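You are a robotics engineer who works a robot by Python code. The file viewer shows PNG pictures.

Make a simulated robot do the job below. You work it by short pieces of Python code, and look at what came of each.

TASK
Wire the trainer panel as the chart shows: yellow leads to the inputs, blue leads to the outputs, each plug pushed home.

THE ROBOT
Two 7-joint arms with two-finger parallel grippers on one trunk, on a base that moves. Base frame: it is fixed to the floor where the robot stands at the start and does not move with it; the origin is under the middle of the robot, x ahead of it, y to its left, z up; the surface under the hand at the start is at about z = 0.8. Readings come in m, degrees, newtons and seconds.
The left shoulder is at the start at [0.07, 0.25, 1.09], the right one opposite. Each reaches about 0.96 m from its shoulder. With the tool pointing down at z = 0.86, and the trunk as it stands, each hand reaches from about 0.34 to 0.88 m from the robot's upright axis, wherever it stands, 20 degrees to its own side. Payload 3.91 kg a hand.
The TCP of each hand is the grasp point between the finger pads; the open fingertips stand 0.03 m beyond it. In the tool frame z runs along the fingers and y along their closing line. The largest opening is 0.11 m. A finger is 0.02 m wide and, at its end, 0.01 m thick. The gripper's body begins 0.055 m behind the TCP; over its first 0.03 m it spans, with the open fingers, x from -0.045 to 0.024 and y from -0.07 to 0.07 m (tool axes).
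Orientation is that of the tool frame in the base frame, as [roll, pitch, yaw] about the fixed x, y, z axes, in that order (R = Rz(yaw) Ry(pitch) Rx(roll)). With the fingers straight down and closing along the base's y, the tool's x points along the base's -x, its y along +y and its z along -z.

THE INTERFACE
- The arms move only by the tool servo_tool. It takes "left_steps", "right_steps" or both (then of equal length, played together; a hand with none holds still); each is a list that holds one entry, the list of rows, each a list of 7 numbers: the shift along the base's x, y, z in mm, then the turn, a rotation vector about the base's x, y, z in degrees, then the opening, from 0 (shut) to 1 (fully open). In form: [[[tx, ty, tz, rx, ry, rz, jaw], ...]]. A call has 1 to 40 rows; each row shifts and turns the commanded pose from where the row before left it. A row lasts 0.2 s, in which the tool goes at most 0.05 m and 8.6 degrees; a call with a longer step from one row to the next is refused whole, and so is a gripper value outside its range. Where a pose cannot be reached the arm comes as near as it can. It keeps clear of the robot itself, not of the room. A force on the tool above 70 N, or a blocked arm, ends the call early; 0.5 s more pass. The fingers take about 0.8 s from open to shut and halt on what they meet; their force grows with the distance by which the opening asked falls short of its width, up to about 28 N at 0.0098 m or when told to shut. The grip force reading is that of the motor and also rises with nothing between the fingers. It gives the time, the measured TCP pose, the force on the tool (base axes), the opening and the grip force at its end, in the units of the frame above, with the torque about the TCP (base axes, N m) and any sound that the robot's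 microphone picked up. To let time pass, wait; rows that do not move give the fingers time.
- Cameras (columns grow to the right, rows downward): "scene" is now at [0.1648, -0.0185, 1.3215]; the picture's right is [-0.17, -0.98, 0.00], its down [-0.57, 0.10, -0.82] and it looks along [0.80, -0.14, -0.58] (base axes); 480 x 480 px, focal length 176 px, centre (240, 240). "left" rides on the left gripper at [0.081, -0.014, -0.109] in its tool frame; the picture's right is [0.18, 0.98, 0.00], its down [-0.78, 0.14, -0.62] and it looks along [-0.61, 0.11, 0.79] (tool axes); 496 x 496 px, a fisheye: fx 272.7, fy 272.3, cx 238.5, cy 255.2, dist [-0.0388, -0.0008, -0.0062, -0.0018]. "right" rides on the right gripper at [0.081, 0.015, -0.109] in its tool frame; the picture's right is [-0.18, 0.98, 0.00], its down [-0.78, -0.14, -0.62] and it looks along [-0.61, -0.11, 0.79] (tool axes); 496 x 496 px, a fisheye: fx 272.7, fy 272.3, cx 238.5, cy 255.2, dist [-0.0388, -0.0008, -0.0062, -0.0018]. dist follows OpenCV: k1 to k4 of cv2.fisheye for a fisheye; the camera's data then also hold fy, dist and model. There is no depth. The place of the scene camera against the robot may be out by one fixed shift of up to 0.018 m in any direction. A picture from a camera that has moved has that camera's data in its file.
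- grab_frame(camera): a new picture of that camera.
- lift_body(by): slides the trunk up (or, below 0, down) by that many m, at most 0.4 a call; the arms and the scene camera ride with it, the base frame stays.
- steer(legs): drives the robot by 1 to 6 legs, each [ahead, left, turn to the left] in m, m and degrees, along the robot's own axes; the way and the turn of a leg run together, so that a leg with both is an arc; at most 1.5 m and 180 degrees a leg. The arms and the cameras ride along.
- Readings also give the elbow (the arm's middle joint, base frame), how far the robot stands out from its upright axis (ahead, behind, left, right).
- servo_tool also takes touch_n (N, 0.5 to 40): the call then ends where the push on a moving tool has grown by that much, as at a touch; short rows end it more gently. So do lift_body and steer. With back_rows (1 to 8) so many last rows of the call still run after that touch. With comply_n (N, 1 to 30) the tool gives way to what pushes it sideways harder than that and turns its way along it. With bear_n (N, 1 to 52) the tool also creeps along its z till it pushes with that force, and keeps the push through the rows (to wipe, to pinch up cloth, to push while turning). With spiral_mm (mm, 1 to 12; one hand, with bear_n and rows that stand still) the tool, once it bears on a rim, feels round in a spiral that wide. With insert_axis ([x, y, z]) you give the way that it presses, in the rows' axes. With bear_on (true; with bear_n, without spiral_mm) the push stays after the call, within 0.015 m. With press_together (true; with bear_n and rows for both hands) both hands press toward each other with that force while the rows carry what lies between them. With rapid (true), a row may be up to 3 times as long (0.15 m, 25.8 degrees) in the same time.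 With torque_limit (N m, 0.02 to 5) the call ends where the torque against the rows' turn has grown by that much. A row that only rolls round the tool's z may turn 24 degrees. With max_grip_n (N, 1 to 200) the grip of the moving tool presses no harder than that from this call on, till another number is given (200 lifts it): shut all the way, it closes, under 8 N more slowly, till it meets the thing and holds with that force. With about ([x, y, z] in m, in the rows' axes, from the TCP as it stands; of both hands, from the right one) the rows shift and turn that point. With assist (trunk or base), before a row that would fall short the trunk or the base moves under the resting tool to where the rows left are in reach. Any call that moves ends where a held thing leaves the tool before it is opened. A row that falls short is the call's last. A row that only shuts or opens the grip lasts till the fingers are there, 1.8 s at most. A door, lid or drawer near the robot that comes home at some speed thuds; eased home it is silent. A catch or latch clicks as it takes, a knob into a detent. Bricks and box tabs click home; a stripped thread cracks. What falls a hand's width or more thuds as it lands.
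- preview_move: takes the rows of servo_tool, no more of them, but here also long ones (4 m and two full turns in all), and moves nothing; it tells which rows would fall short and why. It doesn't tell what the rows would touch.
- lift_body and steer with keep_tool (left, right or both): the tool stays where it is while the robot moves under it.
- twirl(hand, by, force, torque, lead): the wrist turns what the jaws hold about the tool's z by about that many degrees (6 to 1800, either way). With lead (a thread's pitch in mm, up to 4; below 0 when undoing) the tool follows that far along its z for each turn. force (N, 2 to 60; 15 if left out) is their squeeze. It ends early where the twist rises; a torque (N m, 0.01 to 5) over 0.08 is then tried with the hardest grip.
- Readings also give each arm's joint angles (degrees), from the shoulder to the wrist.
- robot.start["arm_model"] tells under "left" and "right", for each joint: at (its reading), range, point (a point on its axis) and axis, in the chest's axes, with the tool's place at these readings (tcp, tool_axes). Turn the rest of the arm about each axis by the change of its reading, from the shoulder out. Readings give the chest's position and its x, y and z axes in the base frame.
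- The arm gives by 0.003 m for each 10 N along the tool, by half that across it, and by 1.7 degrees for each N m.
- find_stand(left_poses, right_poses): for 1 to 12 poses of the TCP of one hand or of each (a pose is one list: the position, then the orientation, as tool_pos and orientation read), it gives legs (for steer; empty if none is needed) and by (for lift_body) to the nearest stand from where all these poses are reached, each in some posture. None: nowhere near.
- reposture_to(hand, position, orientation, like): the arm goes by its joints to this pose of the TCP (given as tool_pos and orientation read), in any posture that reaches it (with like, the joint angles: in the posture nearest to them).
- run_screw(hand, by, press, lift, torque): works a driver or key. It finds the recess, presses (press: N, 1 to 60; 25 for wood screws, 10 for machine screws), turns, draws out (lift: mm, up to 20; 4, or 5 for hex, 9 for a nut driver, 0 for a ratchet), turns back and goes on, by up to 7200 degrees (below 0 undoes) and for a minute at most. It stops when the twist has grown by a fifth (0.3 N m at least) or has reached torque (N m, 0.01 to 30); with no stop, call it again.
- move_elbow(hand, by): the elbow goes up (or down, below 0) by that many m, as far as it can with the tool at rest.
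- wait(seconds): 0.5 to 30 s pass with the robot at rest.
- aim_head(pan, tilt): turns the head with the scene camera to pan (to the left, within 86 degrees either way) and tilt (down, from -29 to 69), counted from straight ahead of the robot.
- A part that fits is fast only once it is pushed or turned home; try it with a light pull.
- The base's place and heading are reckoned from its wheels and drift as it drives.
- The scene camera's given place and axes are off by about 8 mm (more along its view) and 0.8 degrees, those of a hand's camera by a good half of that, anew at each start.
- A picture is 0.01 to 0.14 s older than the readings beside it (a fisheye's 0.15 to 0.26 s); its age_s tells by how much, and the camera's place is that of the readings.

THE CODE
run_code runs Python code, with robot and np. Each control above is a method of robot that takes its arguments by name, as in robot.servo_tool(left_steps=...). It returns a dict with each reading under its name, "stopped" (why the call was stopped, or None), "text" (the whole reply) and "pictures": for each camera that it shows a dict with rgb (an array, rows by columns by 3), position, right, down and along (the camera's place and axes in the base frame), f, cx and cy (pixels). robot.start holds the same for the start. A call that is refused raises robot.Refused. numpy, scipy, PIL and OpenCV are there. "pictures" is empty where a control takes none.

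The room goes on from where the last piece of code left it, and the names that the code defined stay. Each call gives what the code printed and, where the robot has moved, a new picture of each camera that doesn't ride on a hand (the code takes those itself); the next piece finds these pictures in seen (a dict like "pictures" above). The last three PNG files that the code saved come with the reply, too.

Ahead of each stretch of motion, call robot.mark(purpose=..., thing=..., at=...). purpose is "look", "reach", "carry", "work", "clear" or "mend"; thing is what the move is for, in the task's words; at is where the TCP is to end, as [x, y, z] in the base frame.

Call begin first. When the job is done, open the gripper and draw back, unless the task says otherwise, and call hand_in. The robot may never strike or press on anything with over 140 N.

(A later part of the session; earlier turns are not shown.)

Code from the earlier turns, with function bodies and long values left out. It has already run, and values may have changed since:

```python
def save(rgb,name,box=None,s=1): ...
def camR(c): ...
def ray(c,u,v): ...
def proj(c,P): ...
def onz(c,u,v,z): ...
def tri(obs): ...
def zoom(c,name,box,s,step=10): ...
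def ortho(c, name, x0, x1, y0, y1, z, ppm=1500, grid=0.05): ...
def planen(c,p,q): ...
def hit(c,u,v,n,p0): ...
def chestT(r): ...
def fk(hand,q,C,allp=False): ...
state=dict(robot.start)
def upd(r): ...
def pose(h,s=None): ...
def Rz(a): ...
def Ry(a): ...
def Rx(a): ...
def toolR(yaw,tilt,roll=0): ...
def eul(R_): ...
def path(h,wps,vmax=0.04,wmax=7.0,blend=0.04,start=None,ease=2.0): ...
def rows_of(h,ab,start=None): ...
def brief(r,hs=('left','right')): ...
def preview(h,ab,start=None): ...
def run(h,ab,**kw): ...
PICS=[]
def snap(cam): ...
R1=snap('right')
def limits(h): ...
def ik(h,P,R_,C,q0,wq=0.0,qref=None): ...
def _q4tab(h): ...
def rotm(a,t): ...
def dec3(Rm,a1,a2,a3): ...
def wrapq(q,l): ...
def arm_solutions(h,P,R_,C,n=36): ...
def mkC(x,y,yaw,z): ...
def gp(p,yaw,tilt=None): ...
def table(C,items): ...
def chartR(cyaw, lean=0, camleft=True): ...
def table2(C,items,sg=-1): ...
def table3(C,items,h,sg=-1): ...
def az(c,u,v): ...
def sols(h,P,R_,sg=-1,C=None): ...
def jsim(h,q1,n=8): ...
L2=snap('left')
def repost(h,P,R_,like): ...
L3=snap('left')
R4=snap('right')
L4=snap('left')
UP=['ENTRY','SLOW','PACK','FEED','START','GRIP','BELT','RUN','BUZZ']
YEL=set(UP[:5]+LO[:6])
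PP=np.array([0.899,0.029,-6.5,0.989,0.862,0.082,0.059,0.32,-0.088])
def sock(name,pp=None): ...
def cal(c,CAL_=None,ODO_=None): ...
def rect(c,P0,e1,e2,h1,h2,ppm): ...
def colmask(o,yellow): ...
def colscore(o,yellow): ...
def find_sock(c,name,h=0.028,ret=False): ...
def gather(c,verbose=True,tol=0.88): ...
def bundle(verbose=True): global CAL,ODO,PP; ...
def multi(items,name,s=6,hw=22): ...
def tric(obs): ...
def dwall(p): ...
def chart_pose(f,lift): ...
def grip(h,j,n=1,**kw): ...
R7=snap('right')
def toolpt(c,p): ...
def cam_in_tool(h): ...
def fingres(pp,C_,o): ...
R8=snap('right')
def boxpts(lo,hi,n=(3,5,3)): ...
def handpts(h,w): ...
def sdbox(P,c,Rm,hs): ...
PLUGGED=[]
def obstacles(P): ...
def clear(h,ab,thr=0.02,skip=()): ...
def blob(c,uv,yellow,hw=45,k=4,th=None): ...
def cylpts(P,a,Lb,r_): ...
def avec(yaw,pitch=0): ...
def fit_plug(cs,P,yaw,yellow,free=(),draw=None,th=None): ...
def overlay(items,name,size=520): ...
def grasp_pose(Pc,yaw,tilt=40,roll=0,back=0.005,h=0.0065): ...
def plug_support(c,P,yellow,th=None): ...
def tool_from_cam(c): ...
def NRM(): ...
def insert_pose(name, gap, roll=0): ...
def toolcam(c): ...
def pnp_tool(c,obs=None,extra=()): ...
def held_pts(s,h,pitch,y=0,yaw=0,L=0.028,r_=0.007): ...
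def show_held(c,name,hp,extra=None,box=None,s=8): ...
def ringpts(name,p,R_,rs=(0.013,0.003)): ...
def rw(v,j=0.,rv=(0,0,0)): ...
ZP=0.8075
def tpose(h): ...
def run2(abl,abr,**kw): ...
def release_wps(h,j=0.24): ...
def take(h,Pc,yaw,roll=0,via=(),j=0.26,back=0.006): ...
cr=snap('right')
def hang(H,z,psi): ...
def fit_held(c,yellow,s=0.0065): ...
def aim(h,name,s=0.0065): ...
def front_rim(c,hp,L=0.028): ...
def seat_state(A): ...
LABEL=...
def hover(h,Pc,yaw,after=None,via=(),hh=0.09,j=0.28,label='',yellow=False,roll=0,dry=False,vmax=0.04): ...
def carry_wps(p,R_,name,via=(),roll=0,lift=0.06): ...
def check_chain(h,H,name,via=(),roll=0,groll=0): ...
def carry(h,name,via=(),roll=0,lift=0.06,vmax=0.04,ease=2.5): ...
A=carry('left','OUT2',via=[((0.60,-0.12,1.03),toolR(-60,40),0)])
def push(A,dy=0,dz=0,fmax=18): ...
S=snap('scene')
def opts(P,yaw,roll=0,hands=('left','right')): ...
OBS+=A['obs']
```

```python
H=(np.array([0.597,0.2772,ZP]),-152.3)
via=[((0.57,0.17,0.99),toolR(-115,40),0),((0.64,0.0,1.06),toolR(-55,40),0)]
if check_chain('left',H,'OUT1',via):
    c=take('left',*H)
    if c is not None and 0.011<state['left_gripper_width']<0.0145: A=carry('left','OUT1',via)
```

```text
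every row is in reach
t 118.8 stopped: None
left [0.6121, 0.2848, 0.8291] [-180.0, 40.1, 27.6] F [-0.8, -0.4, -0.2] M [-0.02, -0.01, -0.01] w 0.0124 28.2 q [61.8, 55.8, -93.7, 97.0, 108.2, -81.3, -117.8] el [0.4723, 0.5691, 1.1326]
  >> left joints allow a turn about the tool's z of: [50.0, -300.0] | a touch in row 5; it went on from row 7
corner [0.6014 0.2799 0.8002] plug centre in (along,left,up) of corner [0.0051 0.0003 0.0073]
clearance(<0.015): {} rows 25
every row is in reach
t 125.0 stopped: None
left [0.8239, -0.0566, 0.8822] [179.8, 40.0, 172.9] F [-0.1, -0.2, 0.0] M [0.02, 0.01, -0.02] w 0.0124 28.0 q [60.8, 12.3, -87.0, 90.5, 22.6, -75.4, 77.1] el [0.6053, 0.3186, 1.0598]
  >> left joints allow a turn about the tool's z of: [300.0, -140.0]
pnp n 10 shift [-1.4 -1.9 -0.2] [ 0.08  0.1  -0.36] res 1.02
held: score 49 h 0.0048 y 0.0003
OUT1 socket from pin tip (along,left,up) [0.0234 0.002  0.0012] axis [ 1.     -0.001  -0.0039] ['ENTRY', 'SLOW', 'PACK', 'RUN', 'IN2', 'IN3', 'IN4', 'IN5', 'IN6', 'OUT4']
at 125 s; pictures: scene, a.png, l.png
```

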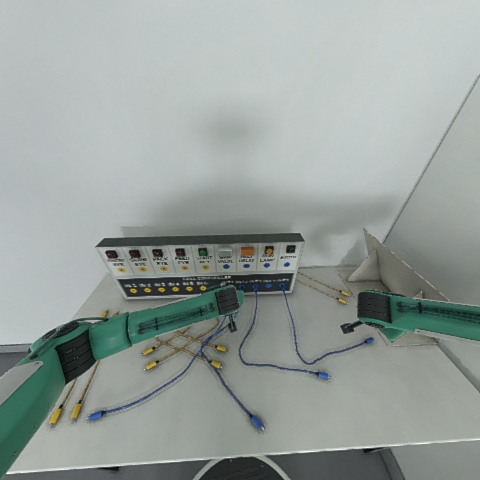

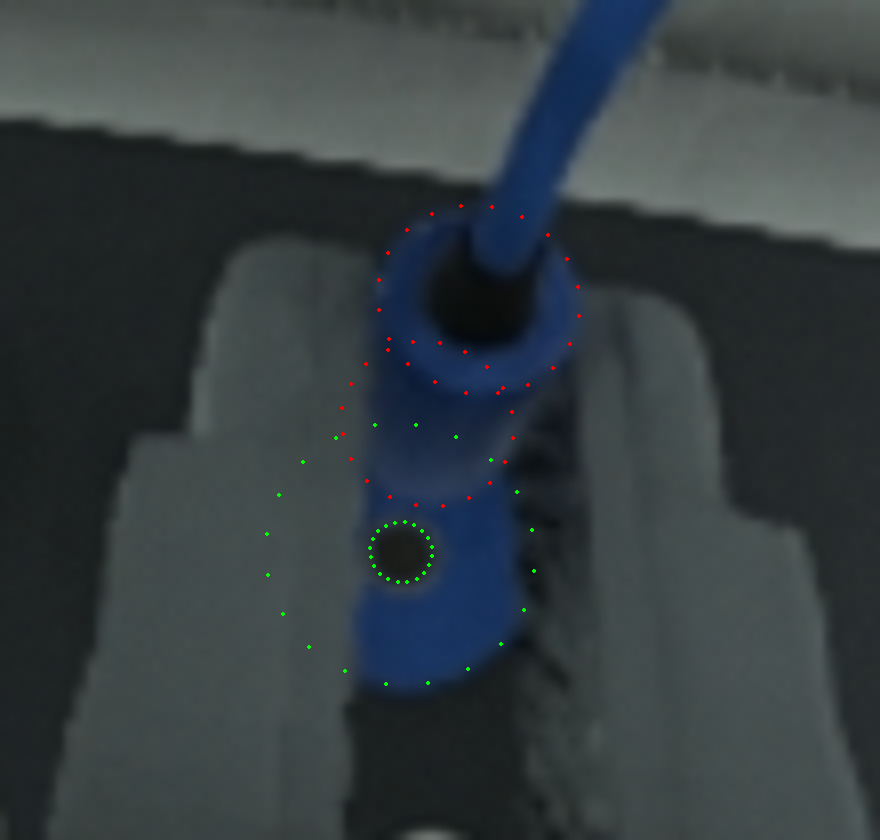

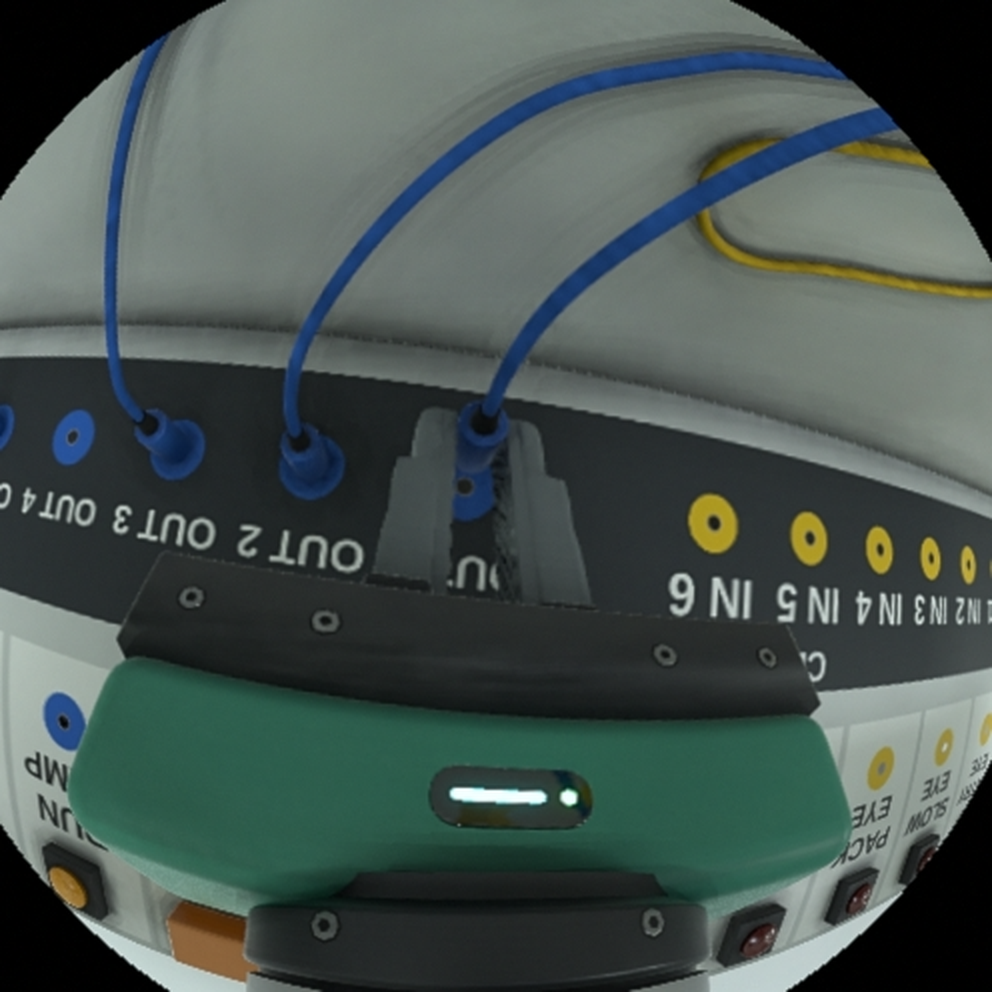

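```python
ok=push(A,dz=0.0003)
S=snap('scene');ortho(cal(S),'l.png',0.35,1.0,-0.8,0.6,ZP,1100)
OBS+=A['obs']
print(fit_plug([S],onz(cal(S),96,416,ZP),120,False))
```

```text
t 129.8 stopped: None
left [0.8607, -0.059, 0.8818] [-179.8, 40.0, 173.0] F [4.2, -2.8, -4.0] M [-0.03, 0.01, -0.02] w 0.0124 28.1 q [62.1, 10.7, -85.9, 84.1, 24.5, -71.3, 73.9] el [0.6111, 0.308, 1.0663]
  >> left joints allow a turn about the tool's z of: [290.0, -140.0] | a touch in row 18; it went on from row 20 | heard: snap
pnp n 7 shift [-0.5 -2.   0.4] [ 0.2   0.05 -0.21] res 0.42
  socket from plug centre [0.0125 0.0001 0.0005] F (pull+,left,up) [ 4.5 -2.2 -4. ]
SEATED
(array([0.5505, 0.3185, 0.8075]), {'x': np.float64(0.5505366969998217), 'y': np.float64(0.31854238659399936), 'z': np.float64(0.8075), 'yaw': np.float64(96.6499477309832), 'L': 0.026, 'r': 0.0066, 'pitch': 0.0, 'rms': np.float64(0.22273151902962093)})
at 130 s; pictures: scene, a.png, l.png
```

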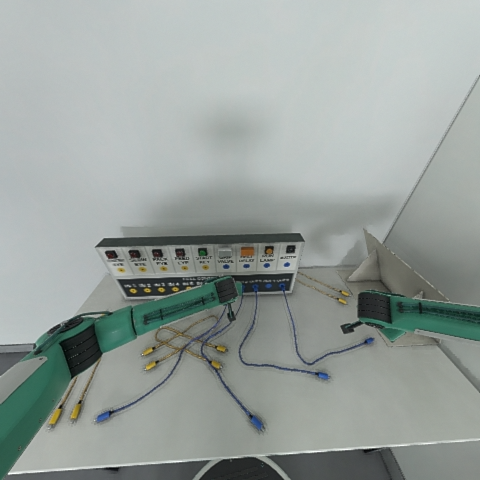

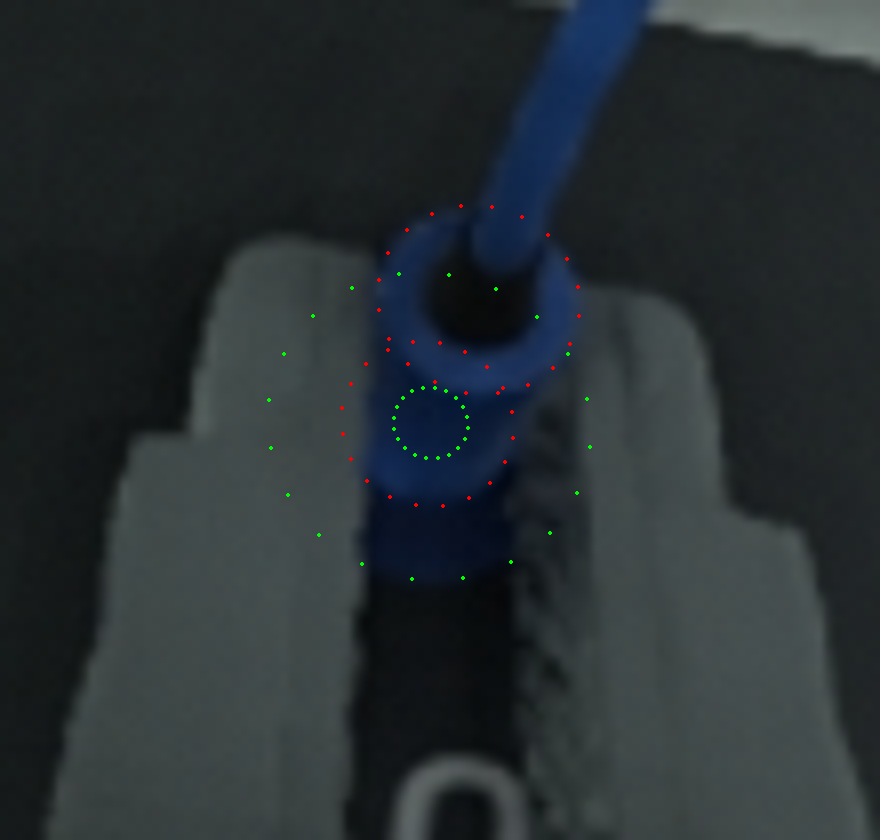

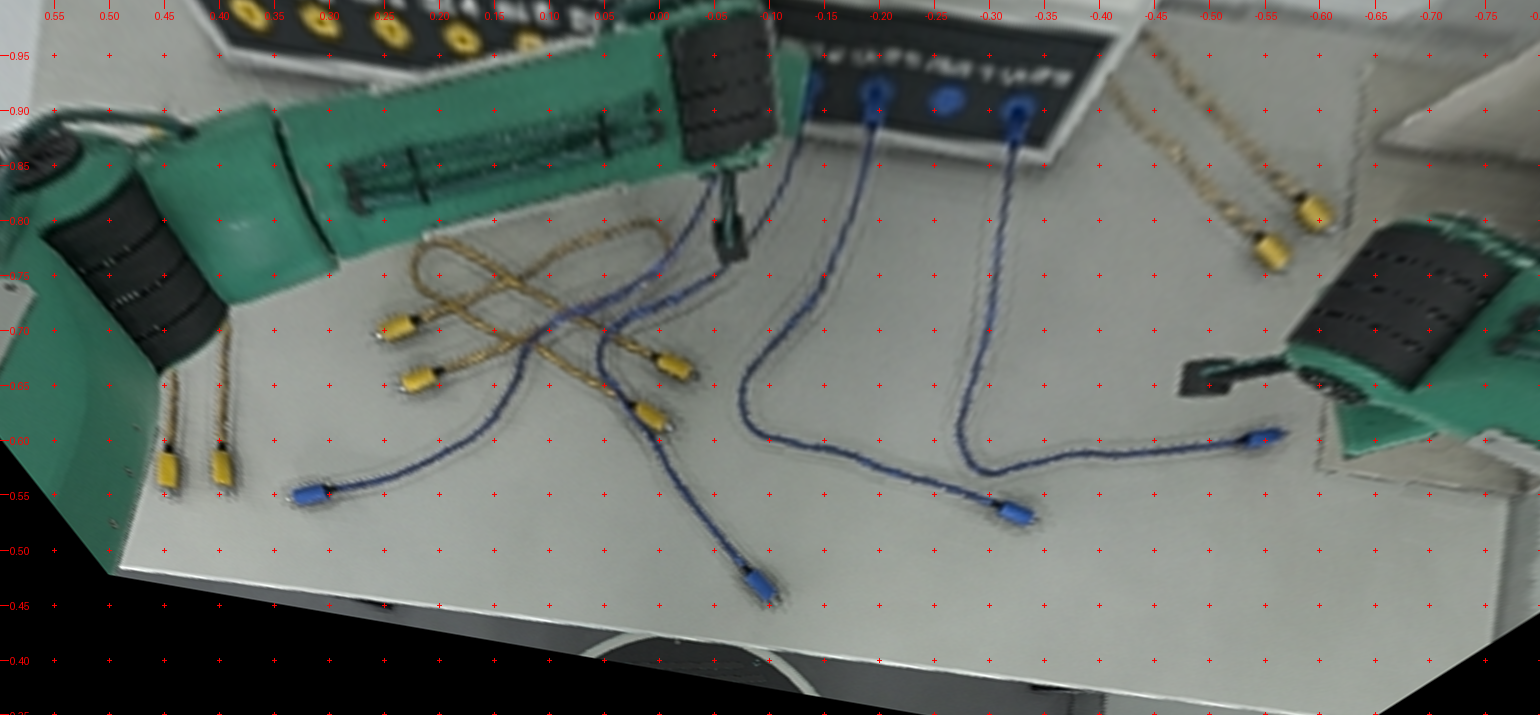

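```python
P3,v=fit_plug([S],(0.467,-0.093,ZP),-138,False);print(P3,v['yaw'])
HL=hover('left',P3,v['yaw'],after='OUT1',label='blue lead from OUT 2, free plug (for BUZZER)')
c=snap('right');P,v=fit_plug([c],(0.602,-0.5465,ZP),-80,False,(),'r.png');print(P,v)
HR=(P,v['yaw'])
```

```text
[ 0.4683 -0.0909  0.8075] -138.23105705685097
clearance(<0.02): {} rows 22
every row is in reach
t 131.6 stopped: None
left [0.8611, -0.0586, 0.8815] [-179.9, 39.9, 172.8] F [0.0, 0.6, 0.1] M [0.0, -0.02, 0.05] w 0.0267 0.1 q [62.1, 10.6, -85.9, 83.7, 24.6, -71.2, 73.7] el [0.614, 0.307, 1.0682]
  >> left joints allow a turn about the tool's z of: [290.0, -140.0]
t 136.7 stopped: None
left [0.4805, -0.08, 0.9228] [-179.8, 40.0, 41.7] F [-1.3, -0.3, -0.3] M [0.0, 0.04, 0.01] w 0.0298 0.1 q [76.5, 18.1, -107.2, 117.5, 98.3, -47.2, -49.5] el [0.6346, 0.3583, 1.1587]
  >> left joints allow a turn about the tool's z of: [120.0, -270.0]
plug [ 0.4664 -0.0882  0.8075] -139.4 rms 0.8
[ 0.6028 -0.5465  0.8075] {'x': np.float64(0.6027890289261615), 'y': np.float64(-0.5465027832558478), 'z': np.float64(0.8075), 'yaw': np.float64(-80.3551700590621), 'L': 0.026, 'r': 0.0066, 'pitch': 0.0, 'rms': np.float64(0.4519471786330391)}
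at 137 s; pictures: scene, l.png, a.png, r.png
```

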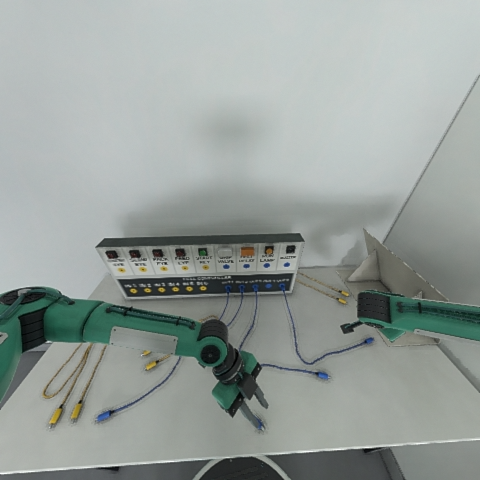

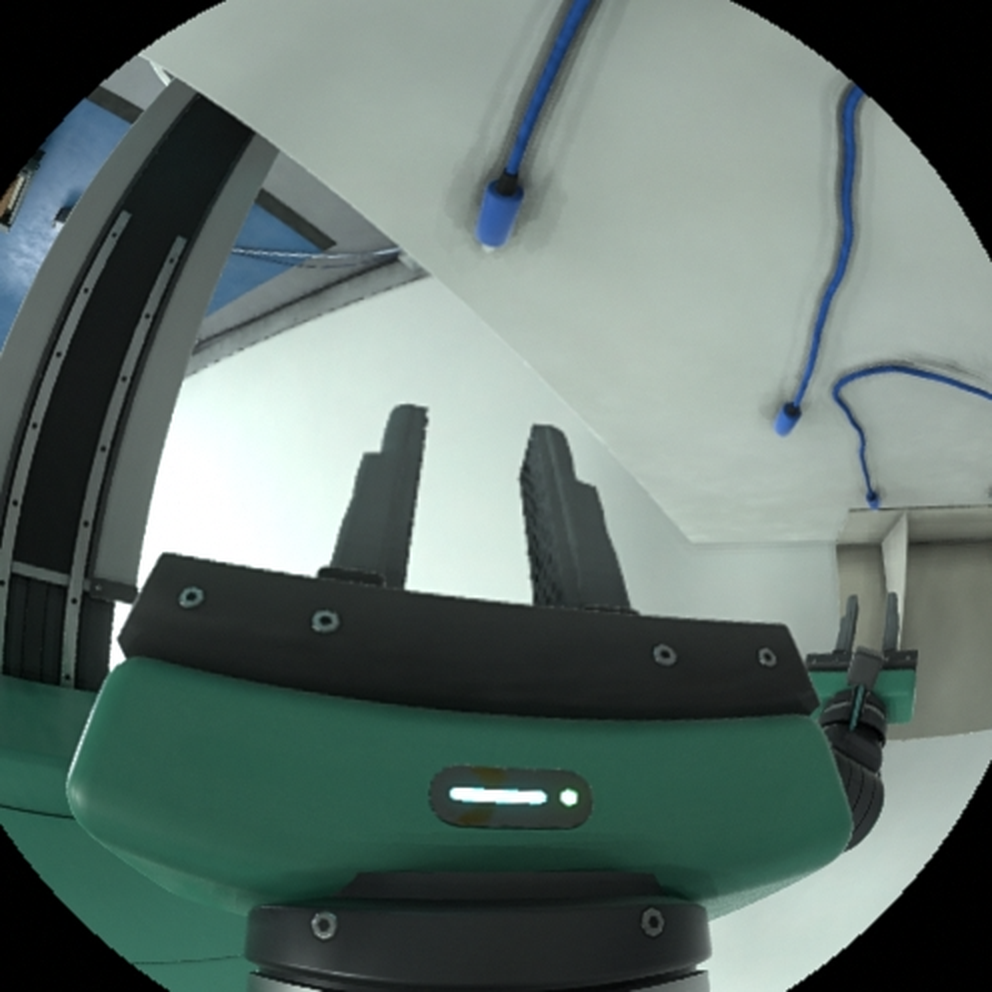

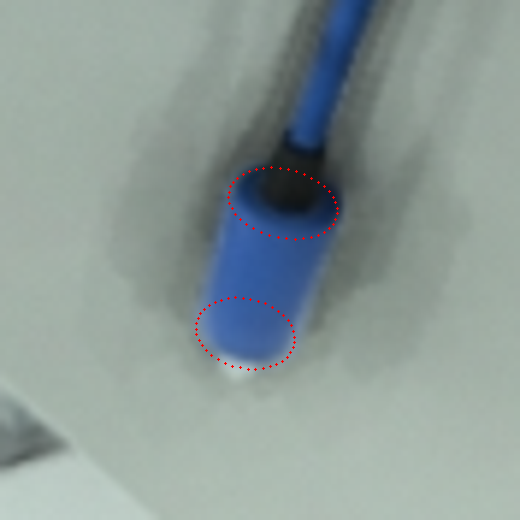

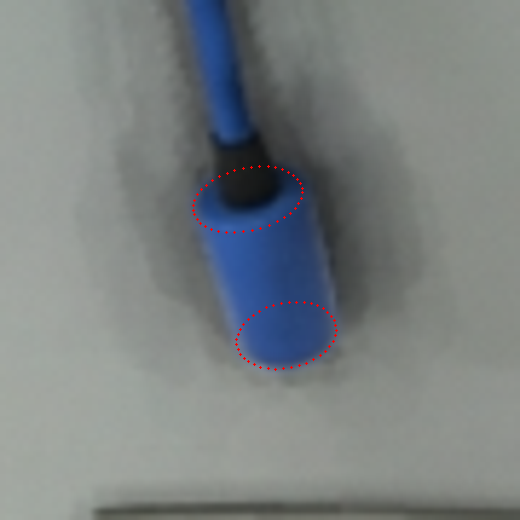

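```python
clear('right',[(*insert_pose('RUN',0),0)],0.03)
via=[((0.66,-0.40,0.96),toolR(-45,40),0)]
if check_chain('right',HR,'RUN',via):
    c=take('right',*HR)
    if c is not None and 0.011<state['right_gripper_width']<0.0145: A=carry('right','RUN',via)
```

```text
clearance(<0.03): {('finger', 'panel'): (0.0059, 0), ('finger', 'lamps'): (0.0151, 0), ('body', 'lamps'): (0.0053, 0)} rows 1
every row is in reach
t 141.1 stopped: None
right [0.6012, -0.5297, 0.8288] [-179.9, 40.2, 99.4] F [-0.3, -0.1, 0.2] M [0.01, 0.0, -0.02] w 0.0127 28.0 q [67.0, 74.2, -111.0, 115.2, 33.0, -85.4, 142.2] el [0.3787, -0.6303, 1.1951]
  >> right joints allow a turn about the tool's z of: [30.0, -320.0] | a touch in row 6; it went on from row 7
corner [ 0.603  -0.5411  0.8002] plug centre in (along,left,up) of corner [ 0.0053 -0.0011  0.0073]
clearance(<0.015): {} rows 15
every row is in reach
t 144.9 stopped: None
right [0.8024, -0.2172, 1.0085] [179.7, 39.8, 172.6] F [0.4, 0.4, -0.1] M [0.0, 0.02, -0.01] w 0.0127 28.5 q [85.9, 48.8, -100.7, 118.4, 40.0, -74.1, 88.1] el [0.5414, -0.5345, 1.2278]
  >> right joints allow a turn about the tool's z of: [170.0, -290.0]
pnp n 5 shift [-0.8 -0.1 -0.3] [-0.17  0.04 -0.05] res 0.62
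held: score 59 h 0.0064 y -0.0003
RUN socket from pin tip (along,left,up) [ 0.0243  0.0019 -0.0009] axis [ 1.      0.0032 -0.0044] ['START', 'GRIP', 'BELT', 'BUZZ', 'IN6']
at 145 s; pictures: scene, a.png, r.png
```

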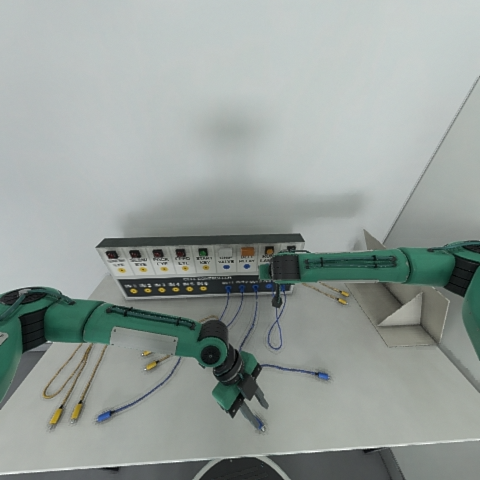

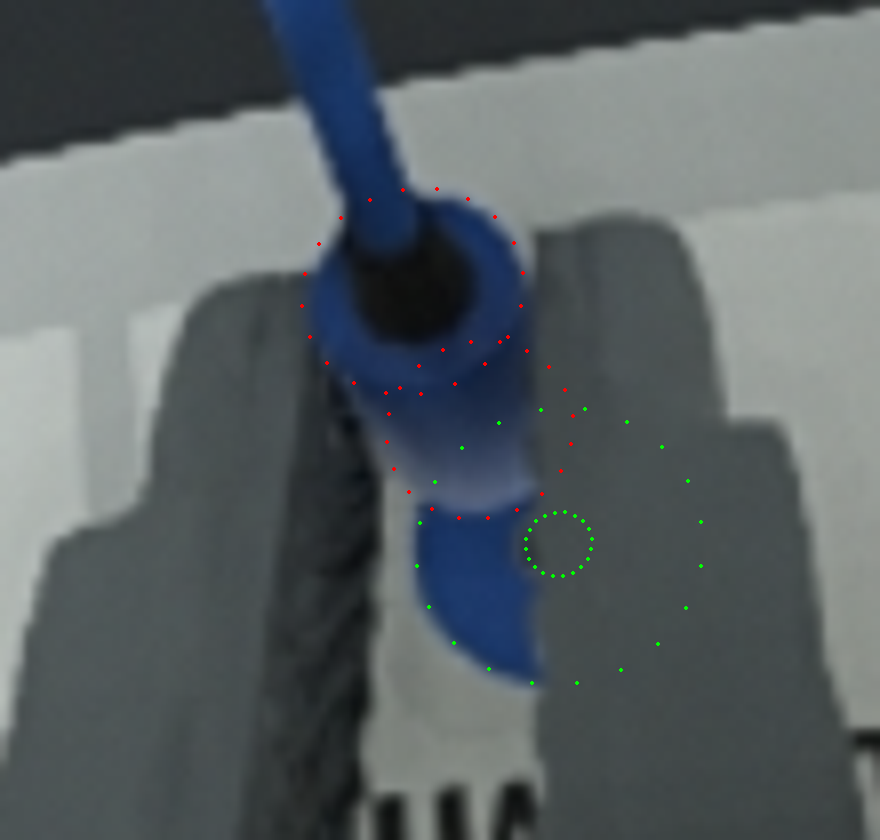

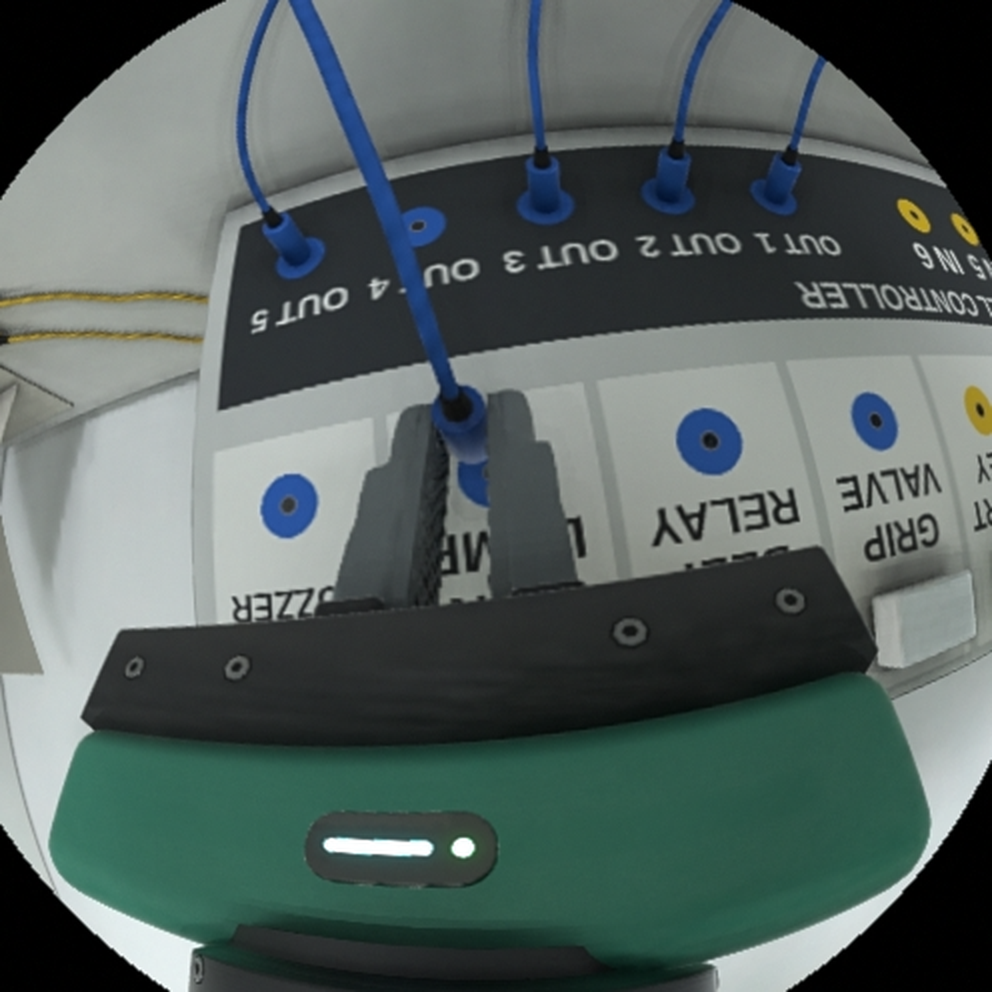

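```python
it=[]
for n,cs in(('RUN',(R4,R1,L3)),('BELT',(R1,L4)),('START',(L4,PICS[40],L2)),('PACK',(L4,PICS[40]))):
    for c in cs: it.append((c,*proj(cal(c),sock(n)+[0,0,0.074]-NRM()*0.015)))
multi(it,'l.png',5,30)
```

```text
at 145 s; pictures: l.png
```

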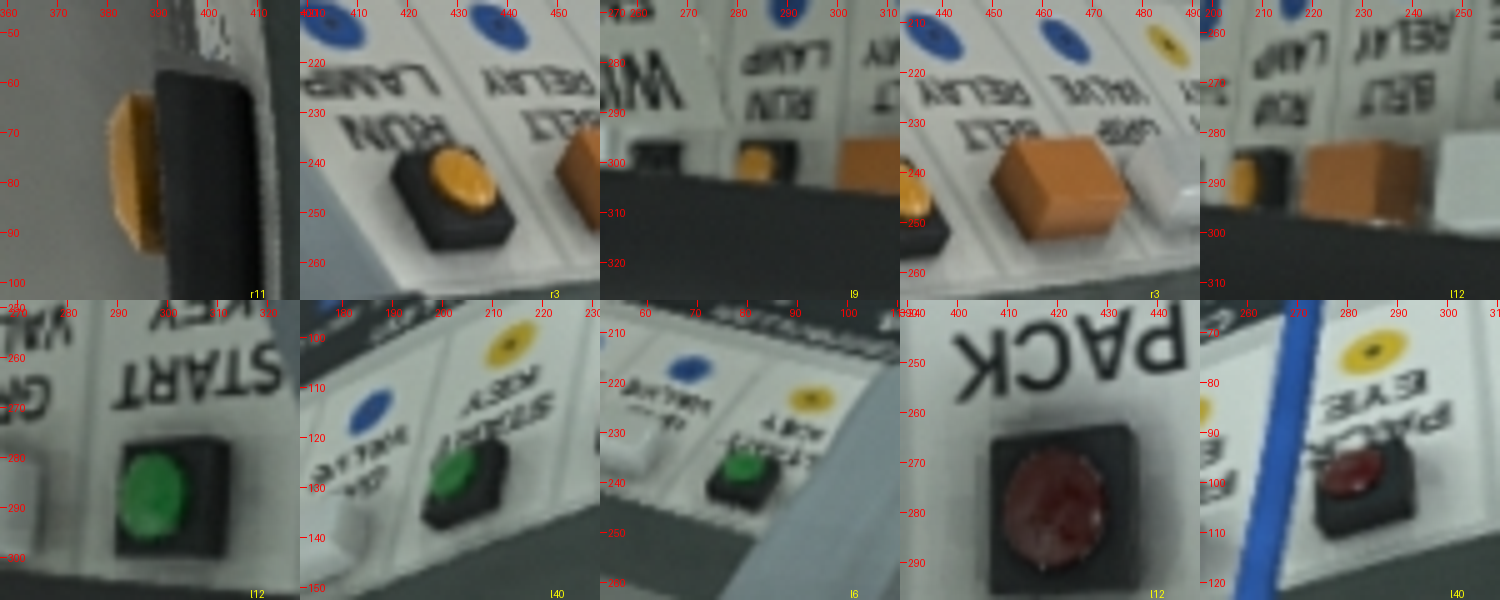

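```python
Q=Rz(PP[2])
for n,o in(('RUN',[(R4,381,77),(R1,431.5,243),(L3,283.3,300.5)]),('BELT',[(R1,467.3,239.3),(L4,226,289.5)]),('START',[(L4,296,287.5),(PICS[40],201.5,126.5),(L2,79.7,236.5)]),('PACK',[(L4,418.5,279.5),(PICS[40],280.5,97.5)])):
    P,e=tric(o);print(n,Q.T@(P-sock(n)),e)
```

```text
RUN [-0.0171 -0.0002  0.0822] [array([ 5. , -0.8]), array([ 0.3, -1.8]), array([-0.9,  0.7])]
BELT [-0.0195  0.0018  0.0848] [array([0., 0.]), array([-0., -0.])]
START [-0.0166  0.0015  0.0854] [array([0.8, 0.2]), array([-0.1,  0. ]), array([-0.2, -0.3])]
PACK [-0.017   0.0005  0.0857] [array([ 0.2, -0.1]), array([-0.1,  0. ])]
at 145 s; pictures: none, as the robot has not moved
```

```python
_obst0=obstacles
def obstacles(P):
    o=_obst0(P);Q=Rz(PP[2])
    o['lamps']=np.min([sdbox(P,sock(n)+[0,0,0.085]-Q[:,0]*0.0105,Q,np.array([0.0105,0.022,0.018])) for n in UP],0);return o
ok=push(A,dy=-0.0003);OBS+=A['obs']
```

```text
t 150.3 stopped: None
right [0.8392, -0.2202, 1.0077] [179.7, 40.2, 172.7] F [1.9, -1.4, 2.4] M [0.01, -0.14, -0.02] w 0.0127 28.1 q [86.7, 47.0, -100.6, 112.3, 41.8, -70.8, 84.8] el [0.5491, -0.5271, 1.2294]
  >> right joints allow a turn about the tool's z of: [170.0, -280.0] | a touch in row 19; it went on from row 21 | heard: snap
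pnp n 4 shift [-1.3 -0.3 -0.1] [-0.22  0.04 -0.06] res 0.66
  socket from plug centre [ 0.0139  0.0002 -0.0002] F (pull+,left,up) [ 2.1 -1.1  2.4]
SEATED
at 150 s; pictures: scene, a.png
```

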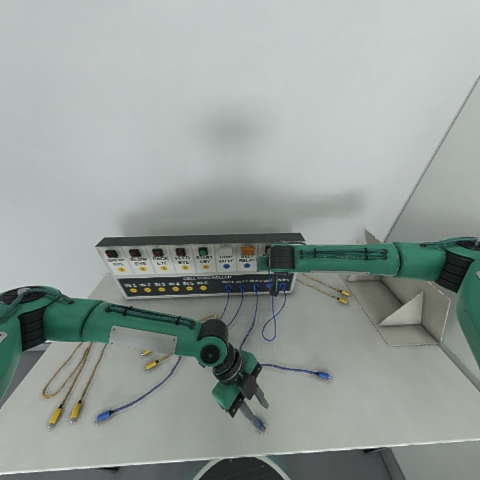

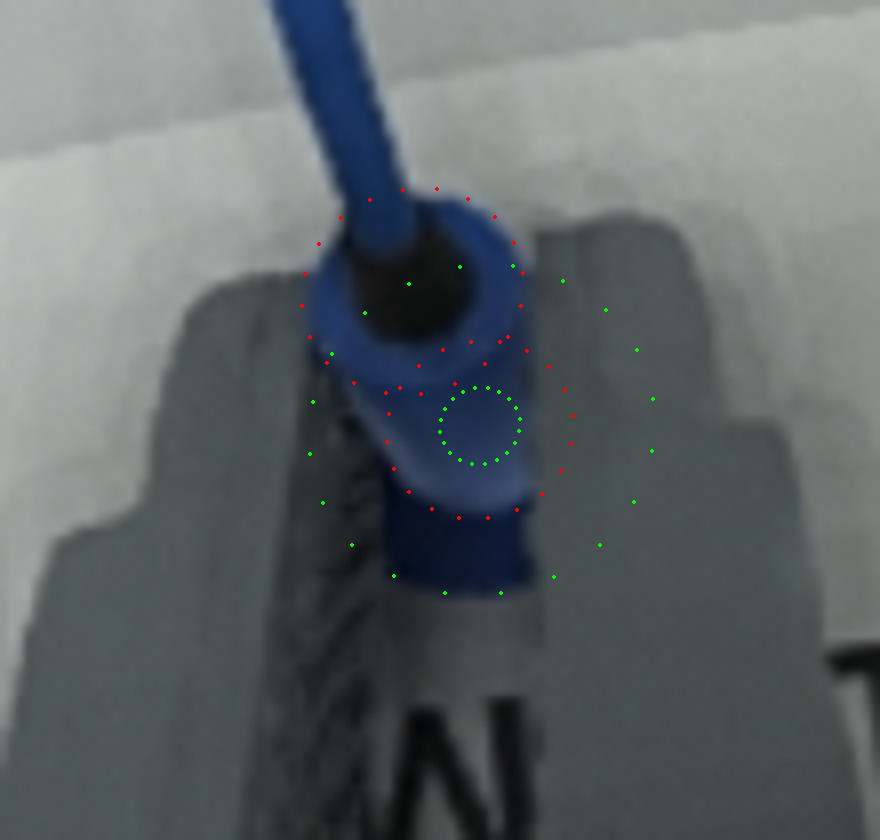

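```python
P5,v=fit_plug([R7,R8,cr],(0.77,-0.557,ZP),-140,True);print(P5,v['yaw'],v['rms'])
H5=hover('right',P5,v['yaw'],after='RUN',via=[((0.70,-0.46,1.06),toolR(-75,40),0.28),((0.76,-0.54,0.99),toolR(-120,40),0.28)],label='yellow lead at the right, first plug',yellow=True,dry=True)
```

```text
[ 0.7719 -0.5565  0.8075] -137.087548463164 1.0007958651347022
clearance(<0.02): {('cam', 'panel'): (0.0069, 16)} rows 22
every row is in reach
at 150 s; pictures: scene
```

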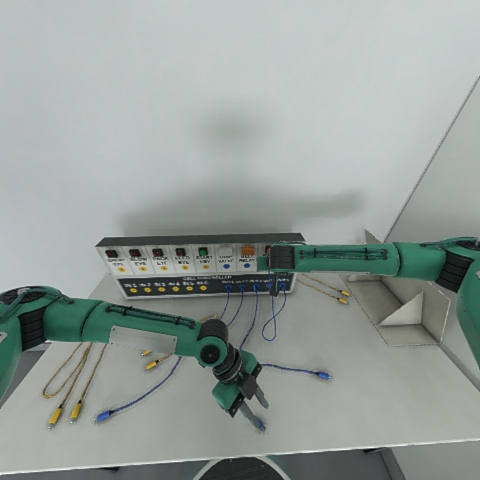

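```python
H5=hover('right',P5,-137.5,after='RUN',via=[((0.68,-0.47,1.07),toolR(-75,40),0.28),((0.71,-0.555,1.0),toolR(-135,40),0.28)],label='yellow lead at the right, first plug',yellow=True)
```

```text
clearance(<0.02): {} rows 25
every row is in reach
t 151.0 stopped: None
right [0.8381, -0.2188, 1.0068] [179.7, 40.3, 172.7] F [0.1, 0.7, -0.3] M [-0.03, 0.02, 0.01] w 0.0267 0.1 q [86.6, 47.0, -100.6, 112.5, 41.6, -70.9, 85.0] el [0.5489, -0.5294, 1.2287]
  >> right joints allow a turn about the tool's z of: [170.0, -280.0]
t 156.9 stopped: None
right [0.7864, -0.5447, 0.9194] [-179.7, 39.8, 42.7] F [0.2, 0.0, 0.3] M [0.01, -0.03, 0.0] w 0.0299 0.0 q [77.1, 49.8, -96.6, 65.4, 72.1, -107.5, 154.1] el [0.5284, -0.5403, 1.19]
  >> right joints allow a turn about the tool's z of: [20.0, -320.0]
plug [ 0.7713 -0.5586  0.8075] -138.4 rms 0.78
at 157 s; pictures: scene, r.png, a.png
```

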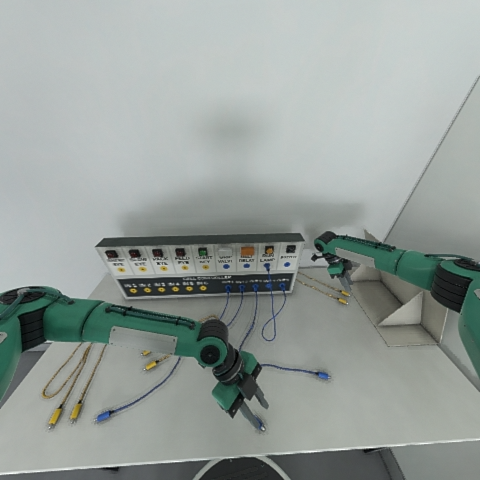

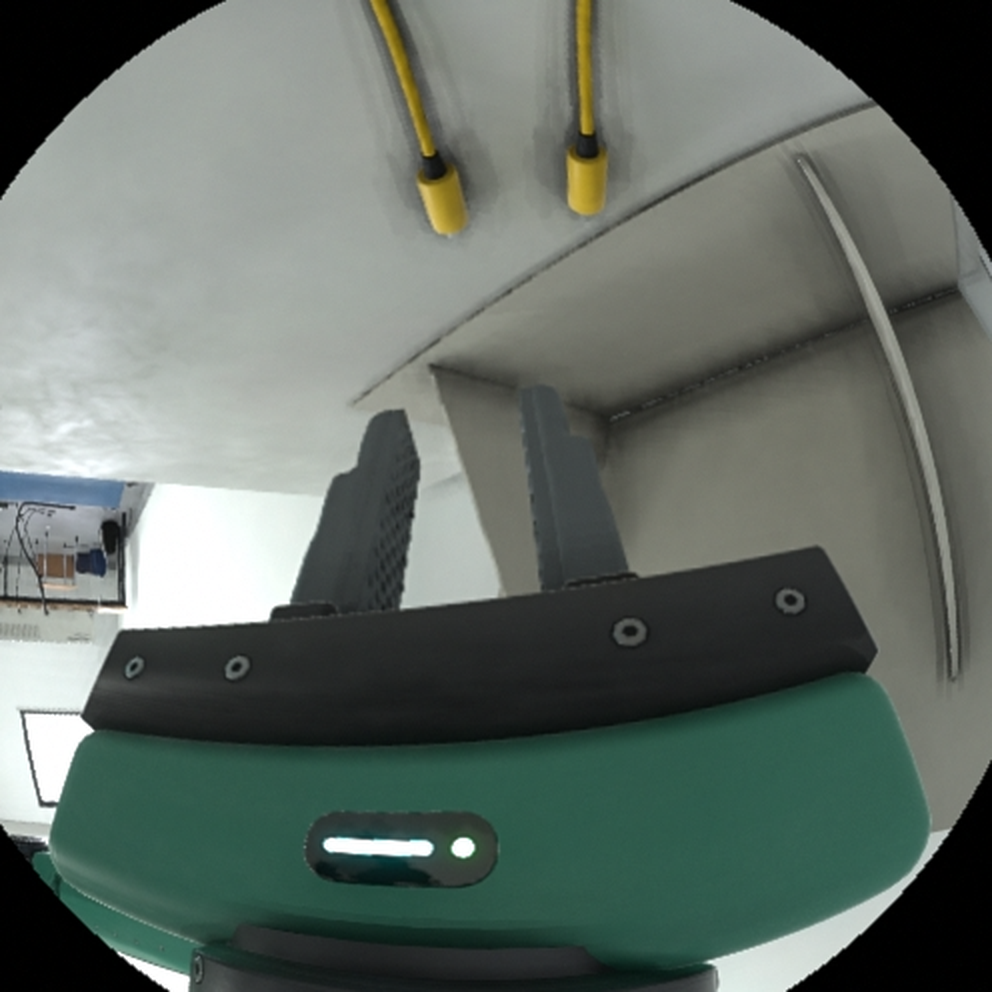

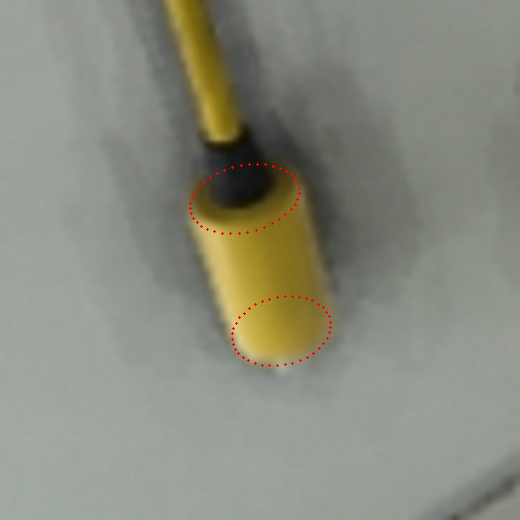

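```python
c=snap('left');P,v=fit_plug([c],HL[0],-139,False);print(P,v['yaw'])
HL=((P+HL[0])/2+0.0008*-avec(-139),-139.2)
via=[((0.55,-0.14,1.03),toolR(-95,40,-8),0),((0.66,-0.25,1.06),toolR(-40,40,-20),0)]
clear('left',[(*insert_pose('BUZZ',0,-28),0)],0.03)
if check_chain('left',HL,'BUZZ',via,roll=-28):
    c=take('left',*HL)
    if c is not None and 0.011<state['left_gripper_width']<0.0145: A=carry('left','BUZZ',via,roll=-28)
```

```text
[ 0.4684 -0.0883  0.8075] -138.3698335387913
clearance(<0.03): {('finger', 'panel'): (0.0059, 0), ('finger', 'lamps'): (0.0214, 0), ('body', 'lamps'): (0.0117, 0), ('body', 'plugs'): (0.0236, 0)} rows 1
every row is in reach
t 160.7 stopped: None
left [0.4799, -0.0759, 0.8303] [179.8, 40.3, 41.0] F [0.1, 0.4, 0.6] M [-0.01, -0.01, -0.01] w 0.0122 28.2 q [68.2, 17.4, -111.5, 109.4, 94.2, -44.3, -57.5] el [0.6152, 0.3525, 1.0973]
  >> left joints allow a turn about the tool's z of: [110.0, -270.0] | a touch in row 5; it went on from row 7
corner [ 0.472  -0.0842  0.8009] plug centre in (along,left,up) of corner [0.0054 0.0001 0.0066]
clearance(<0.015): {} rows 24
every row is in reach
t 166.6 stopped: None
left [0.7949, -0.2845, 1.0047] [-145.3, 34.3, -166.1] F [-0.4, 0.2, 0.1] M [0.01, -0.02, 0.01] w 0.012 28.6 q [73.6, -9.0, -88.4, 78.1, 33.7, -62.1, 99.6] el [0.6393, 0.1662, 1.138]
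  >> left joints allow a turn about the tool's z of: [160.0, -100.0]
pnp n 3 shift [-0.6 -1.8 -0.3] [ 0.15  0.11 -0.65] res 0.59
held: score 75 h 0.0052 y 0.0003
BUZZ socket from pin tip (along,left,up) [0.0223 0.0011 0.0011] axis [ 0.9999 -0.0118 -0.0047] ['START', 'GRIP', 'OUT4']
at 167 s; pictures: scene, a.png, l.png
```

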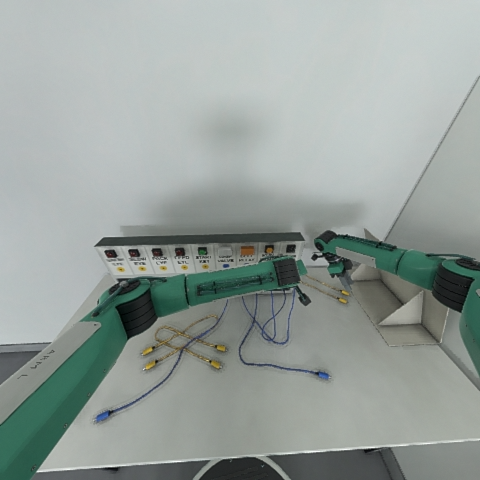

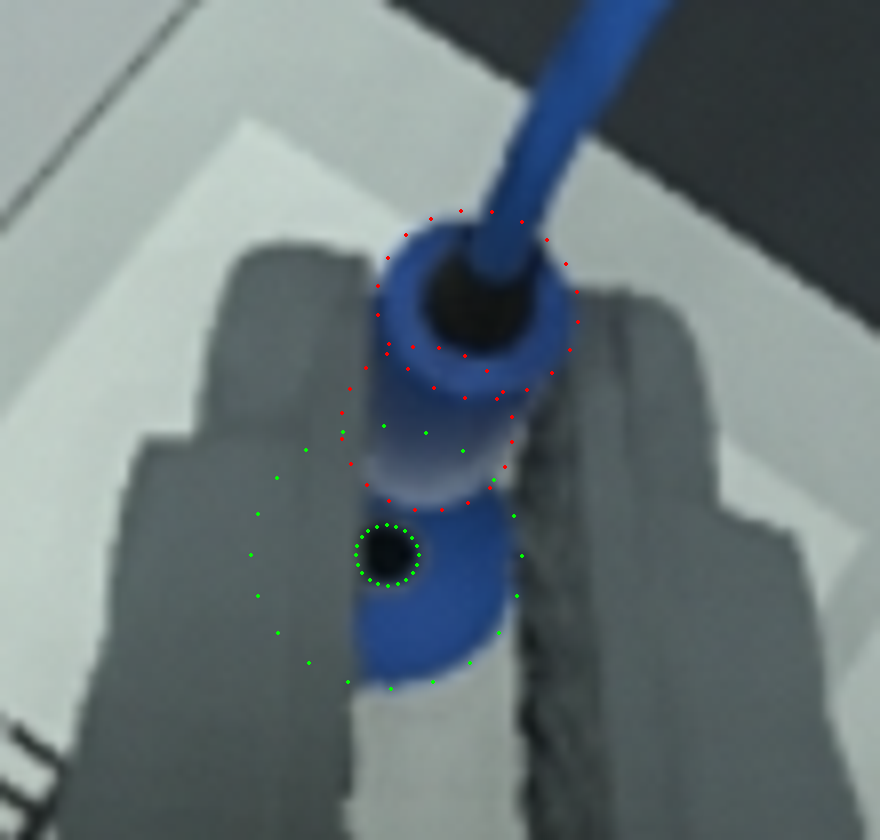

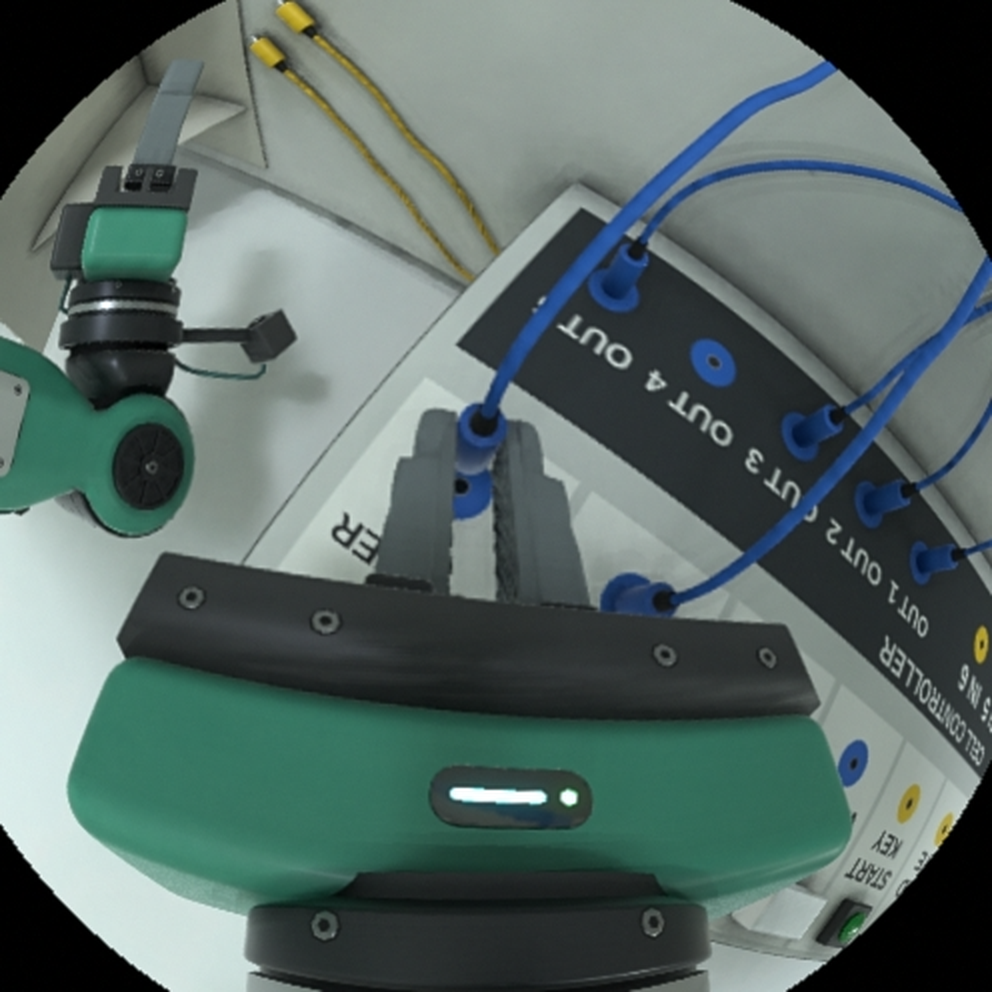

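```python
ok=push(A)
S=snap('scene');ortho(cal(S),'l.png',0.35,1.0,-0.8,0.6,ZP,1100)
P2,v=fit_plug([S],(0.533,-0.325,ZP),-108,False);print(P2,v['yaw'])
```

```text
t 171.5 stopped: None
left [0.8299, -0.2896, 1.0037] [-145.3, 34.4, -166.2] F [3.4, -2.0, -1.1] M [-0.06, -0.02, -0.03] w 0.0123 27.6 q [74.3, -10.3, -87.5, 71.3, 36.3, -57.9, 95.0] el [0.6374, 0.1591, 1.1422]
  >> left joints allow a turn about the tool's z of: [170.0, -100.0] | a touch in row 18; it went on from row 20 | heard: snap
pnp n 3 shift [-1.  -1.2  0.2] [ 0.14  0.07 -0.11] res 0.35
  socket from plug centre [0.0135 0.0004 0.001 ] F (pull+,left,up) [ 3.6 -1.5 -1.1]
SEATED
[ 0.5335 -0.3227  0.8075] -108.95503064039632
at 172 s; pictures: scene, a.png, l.png
```

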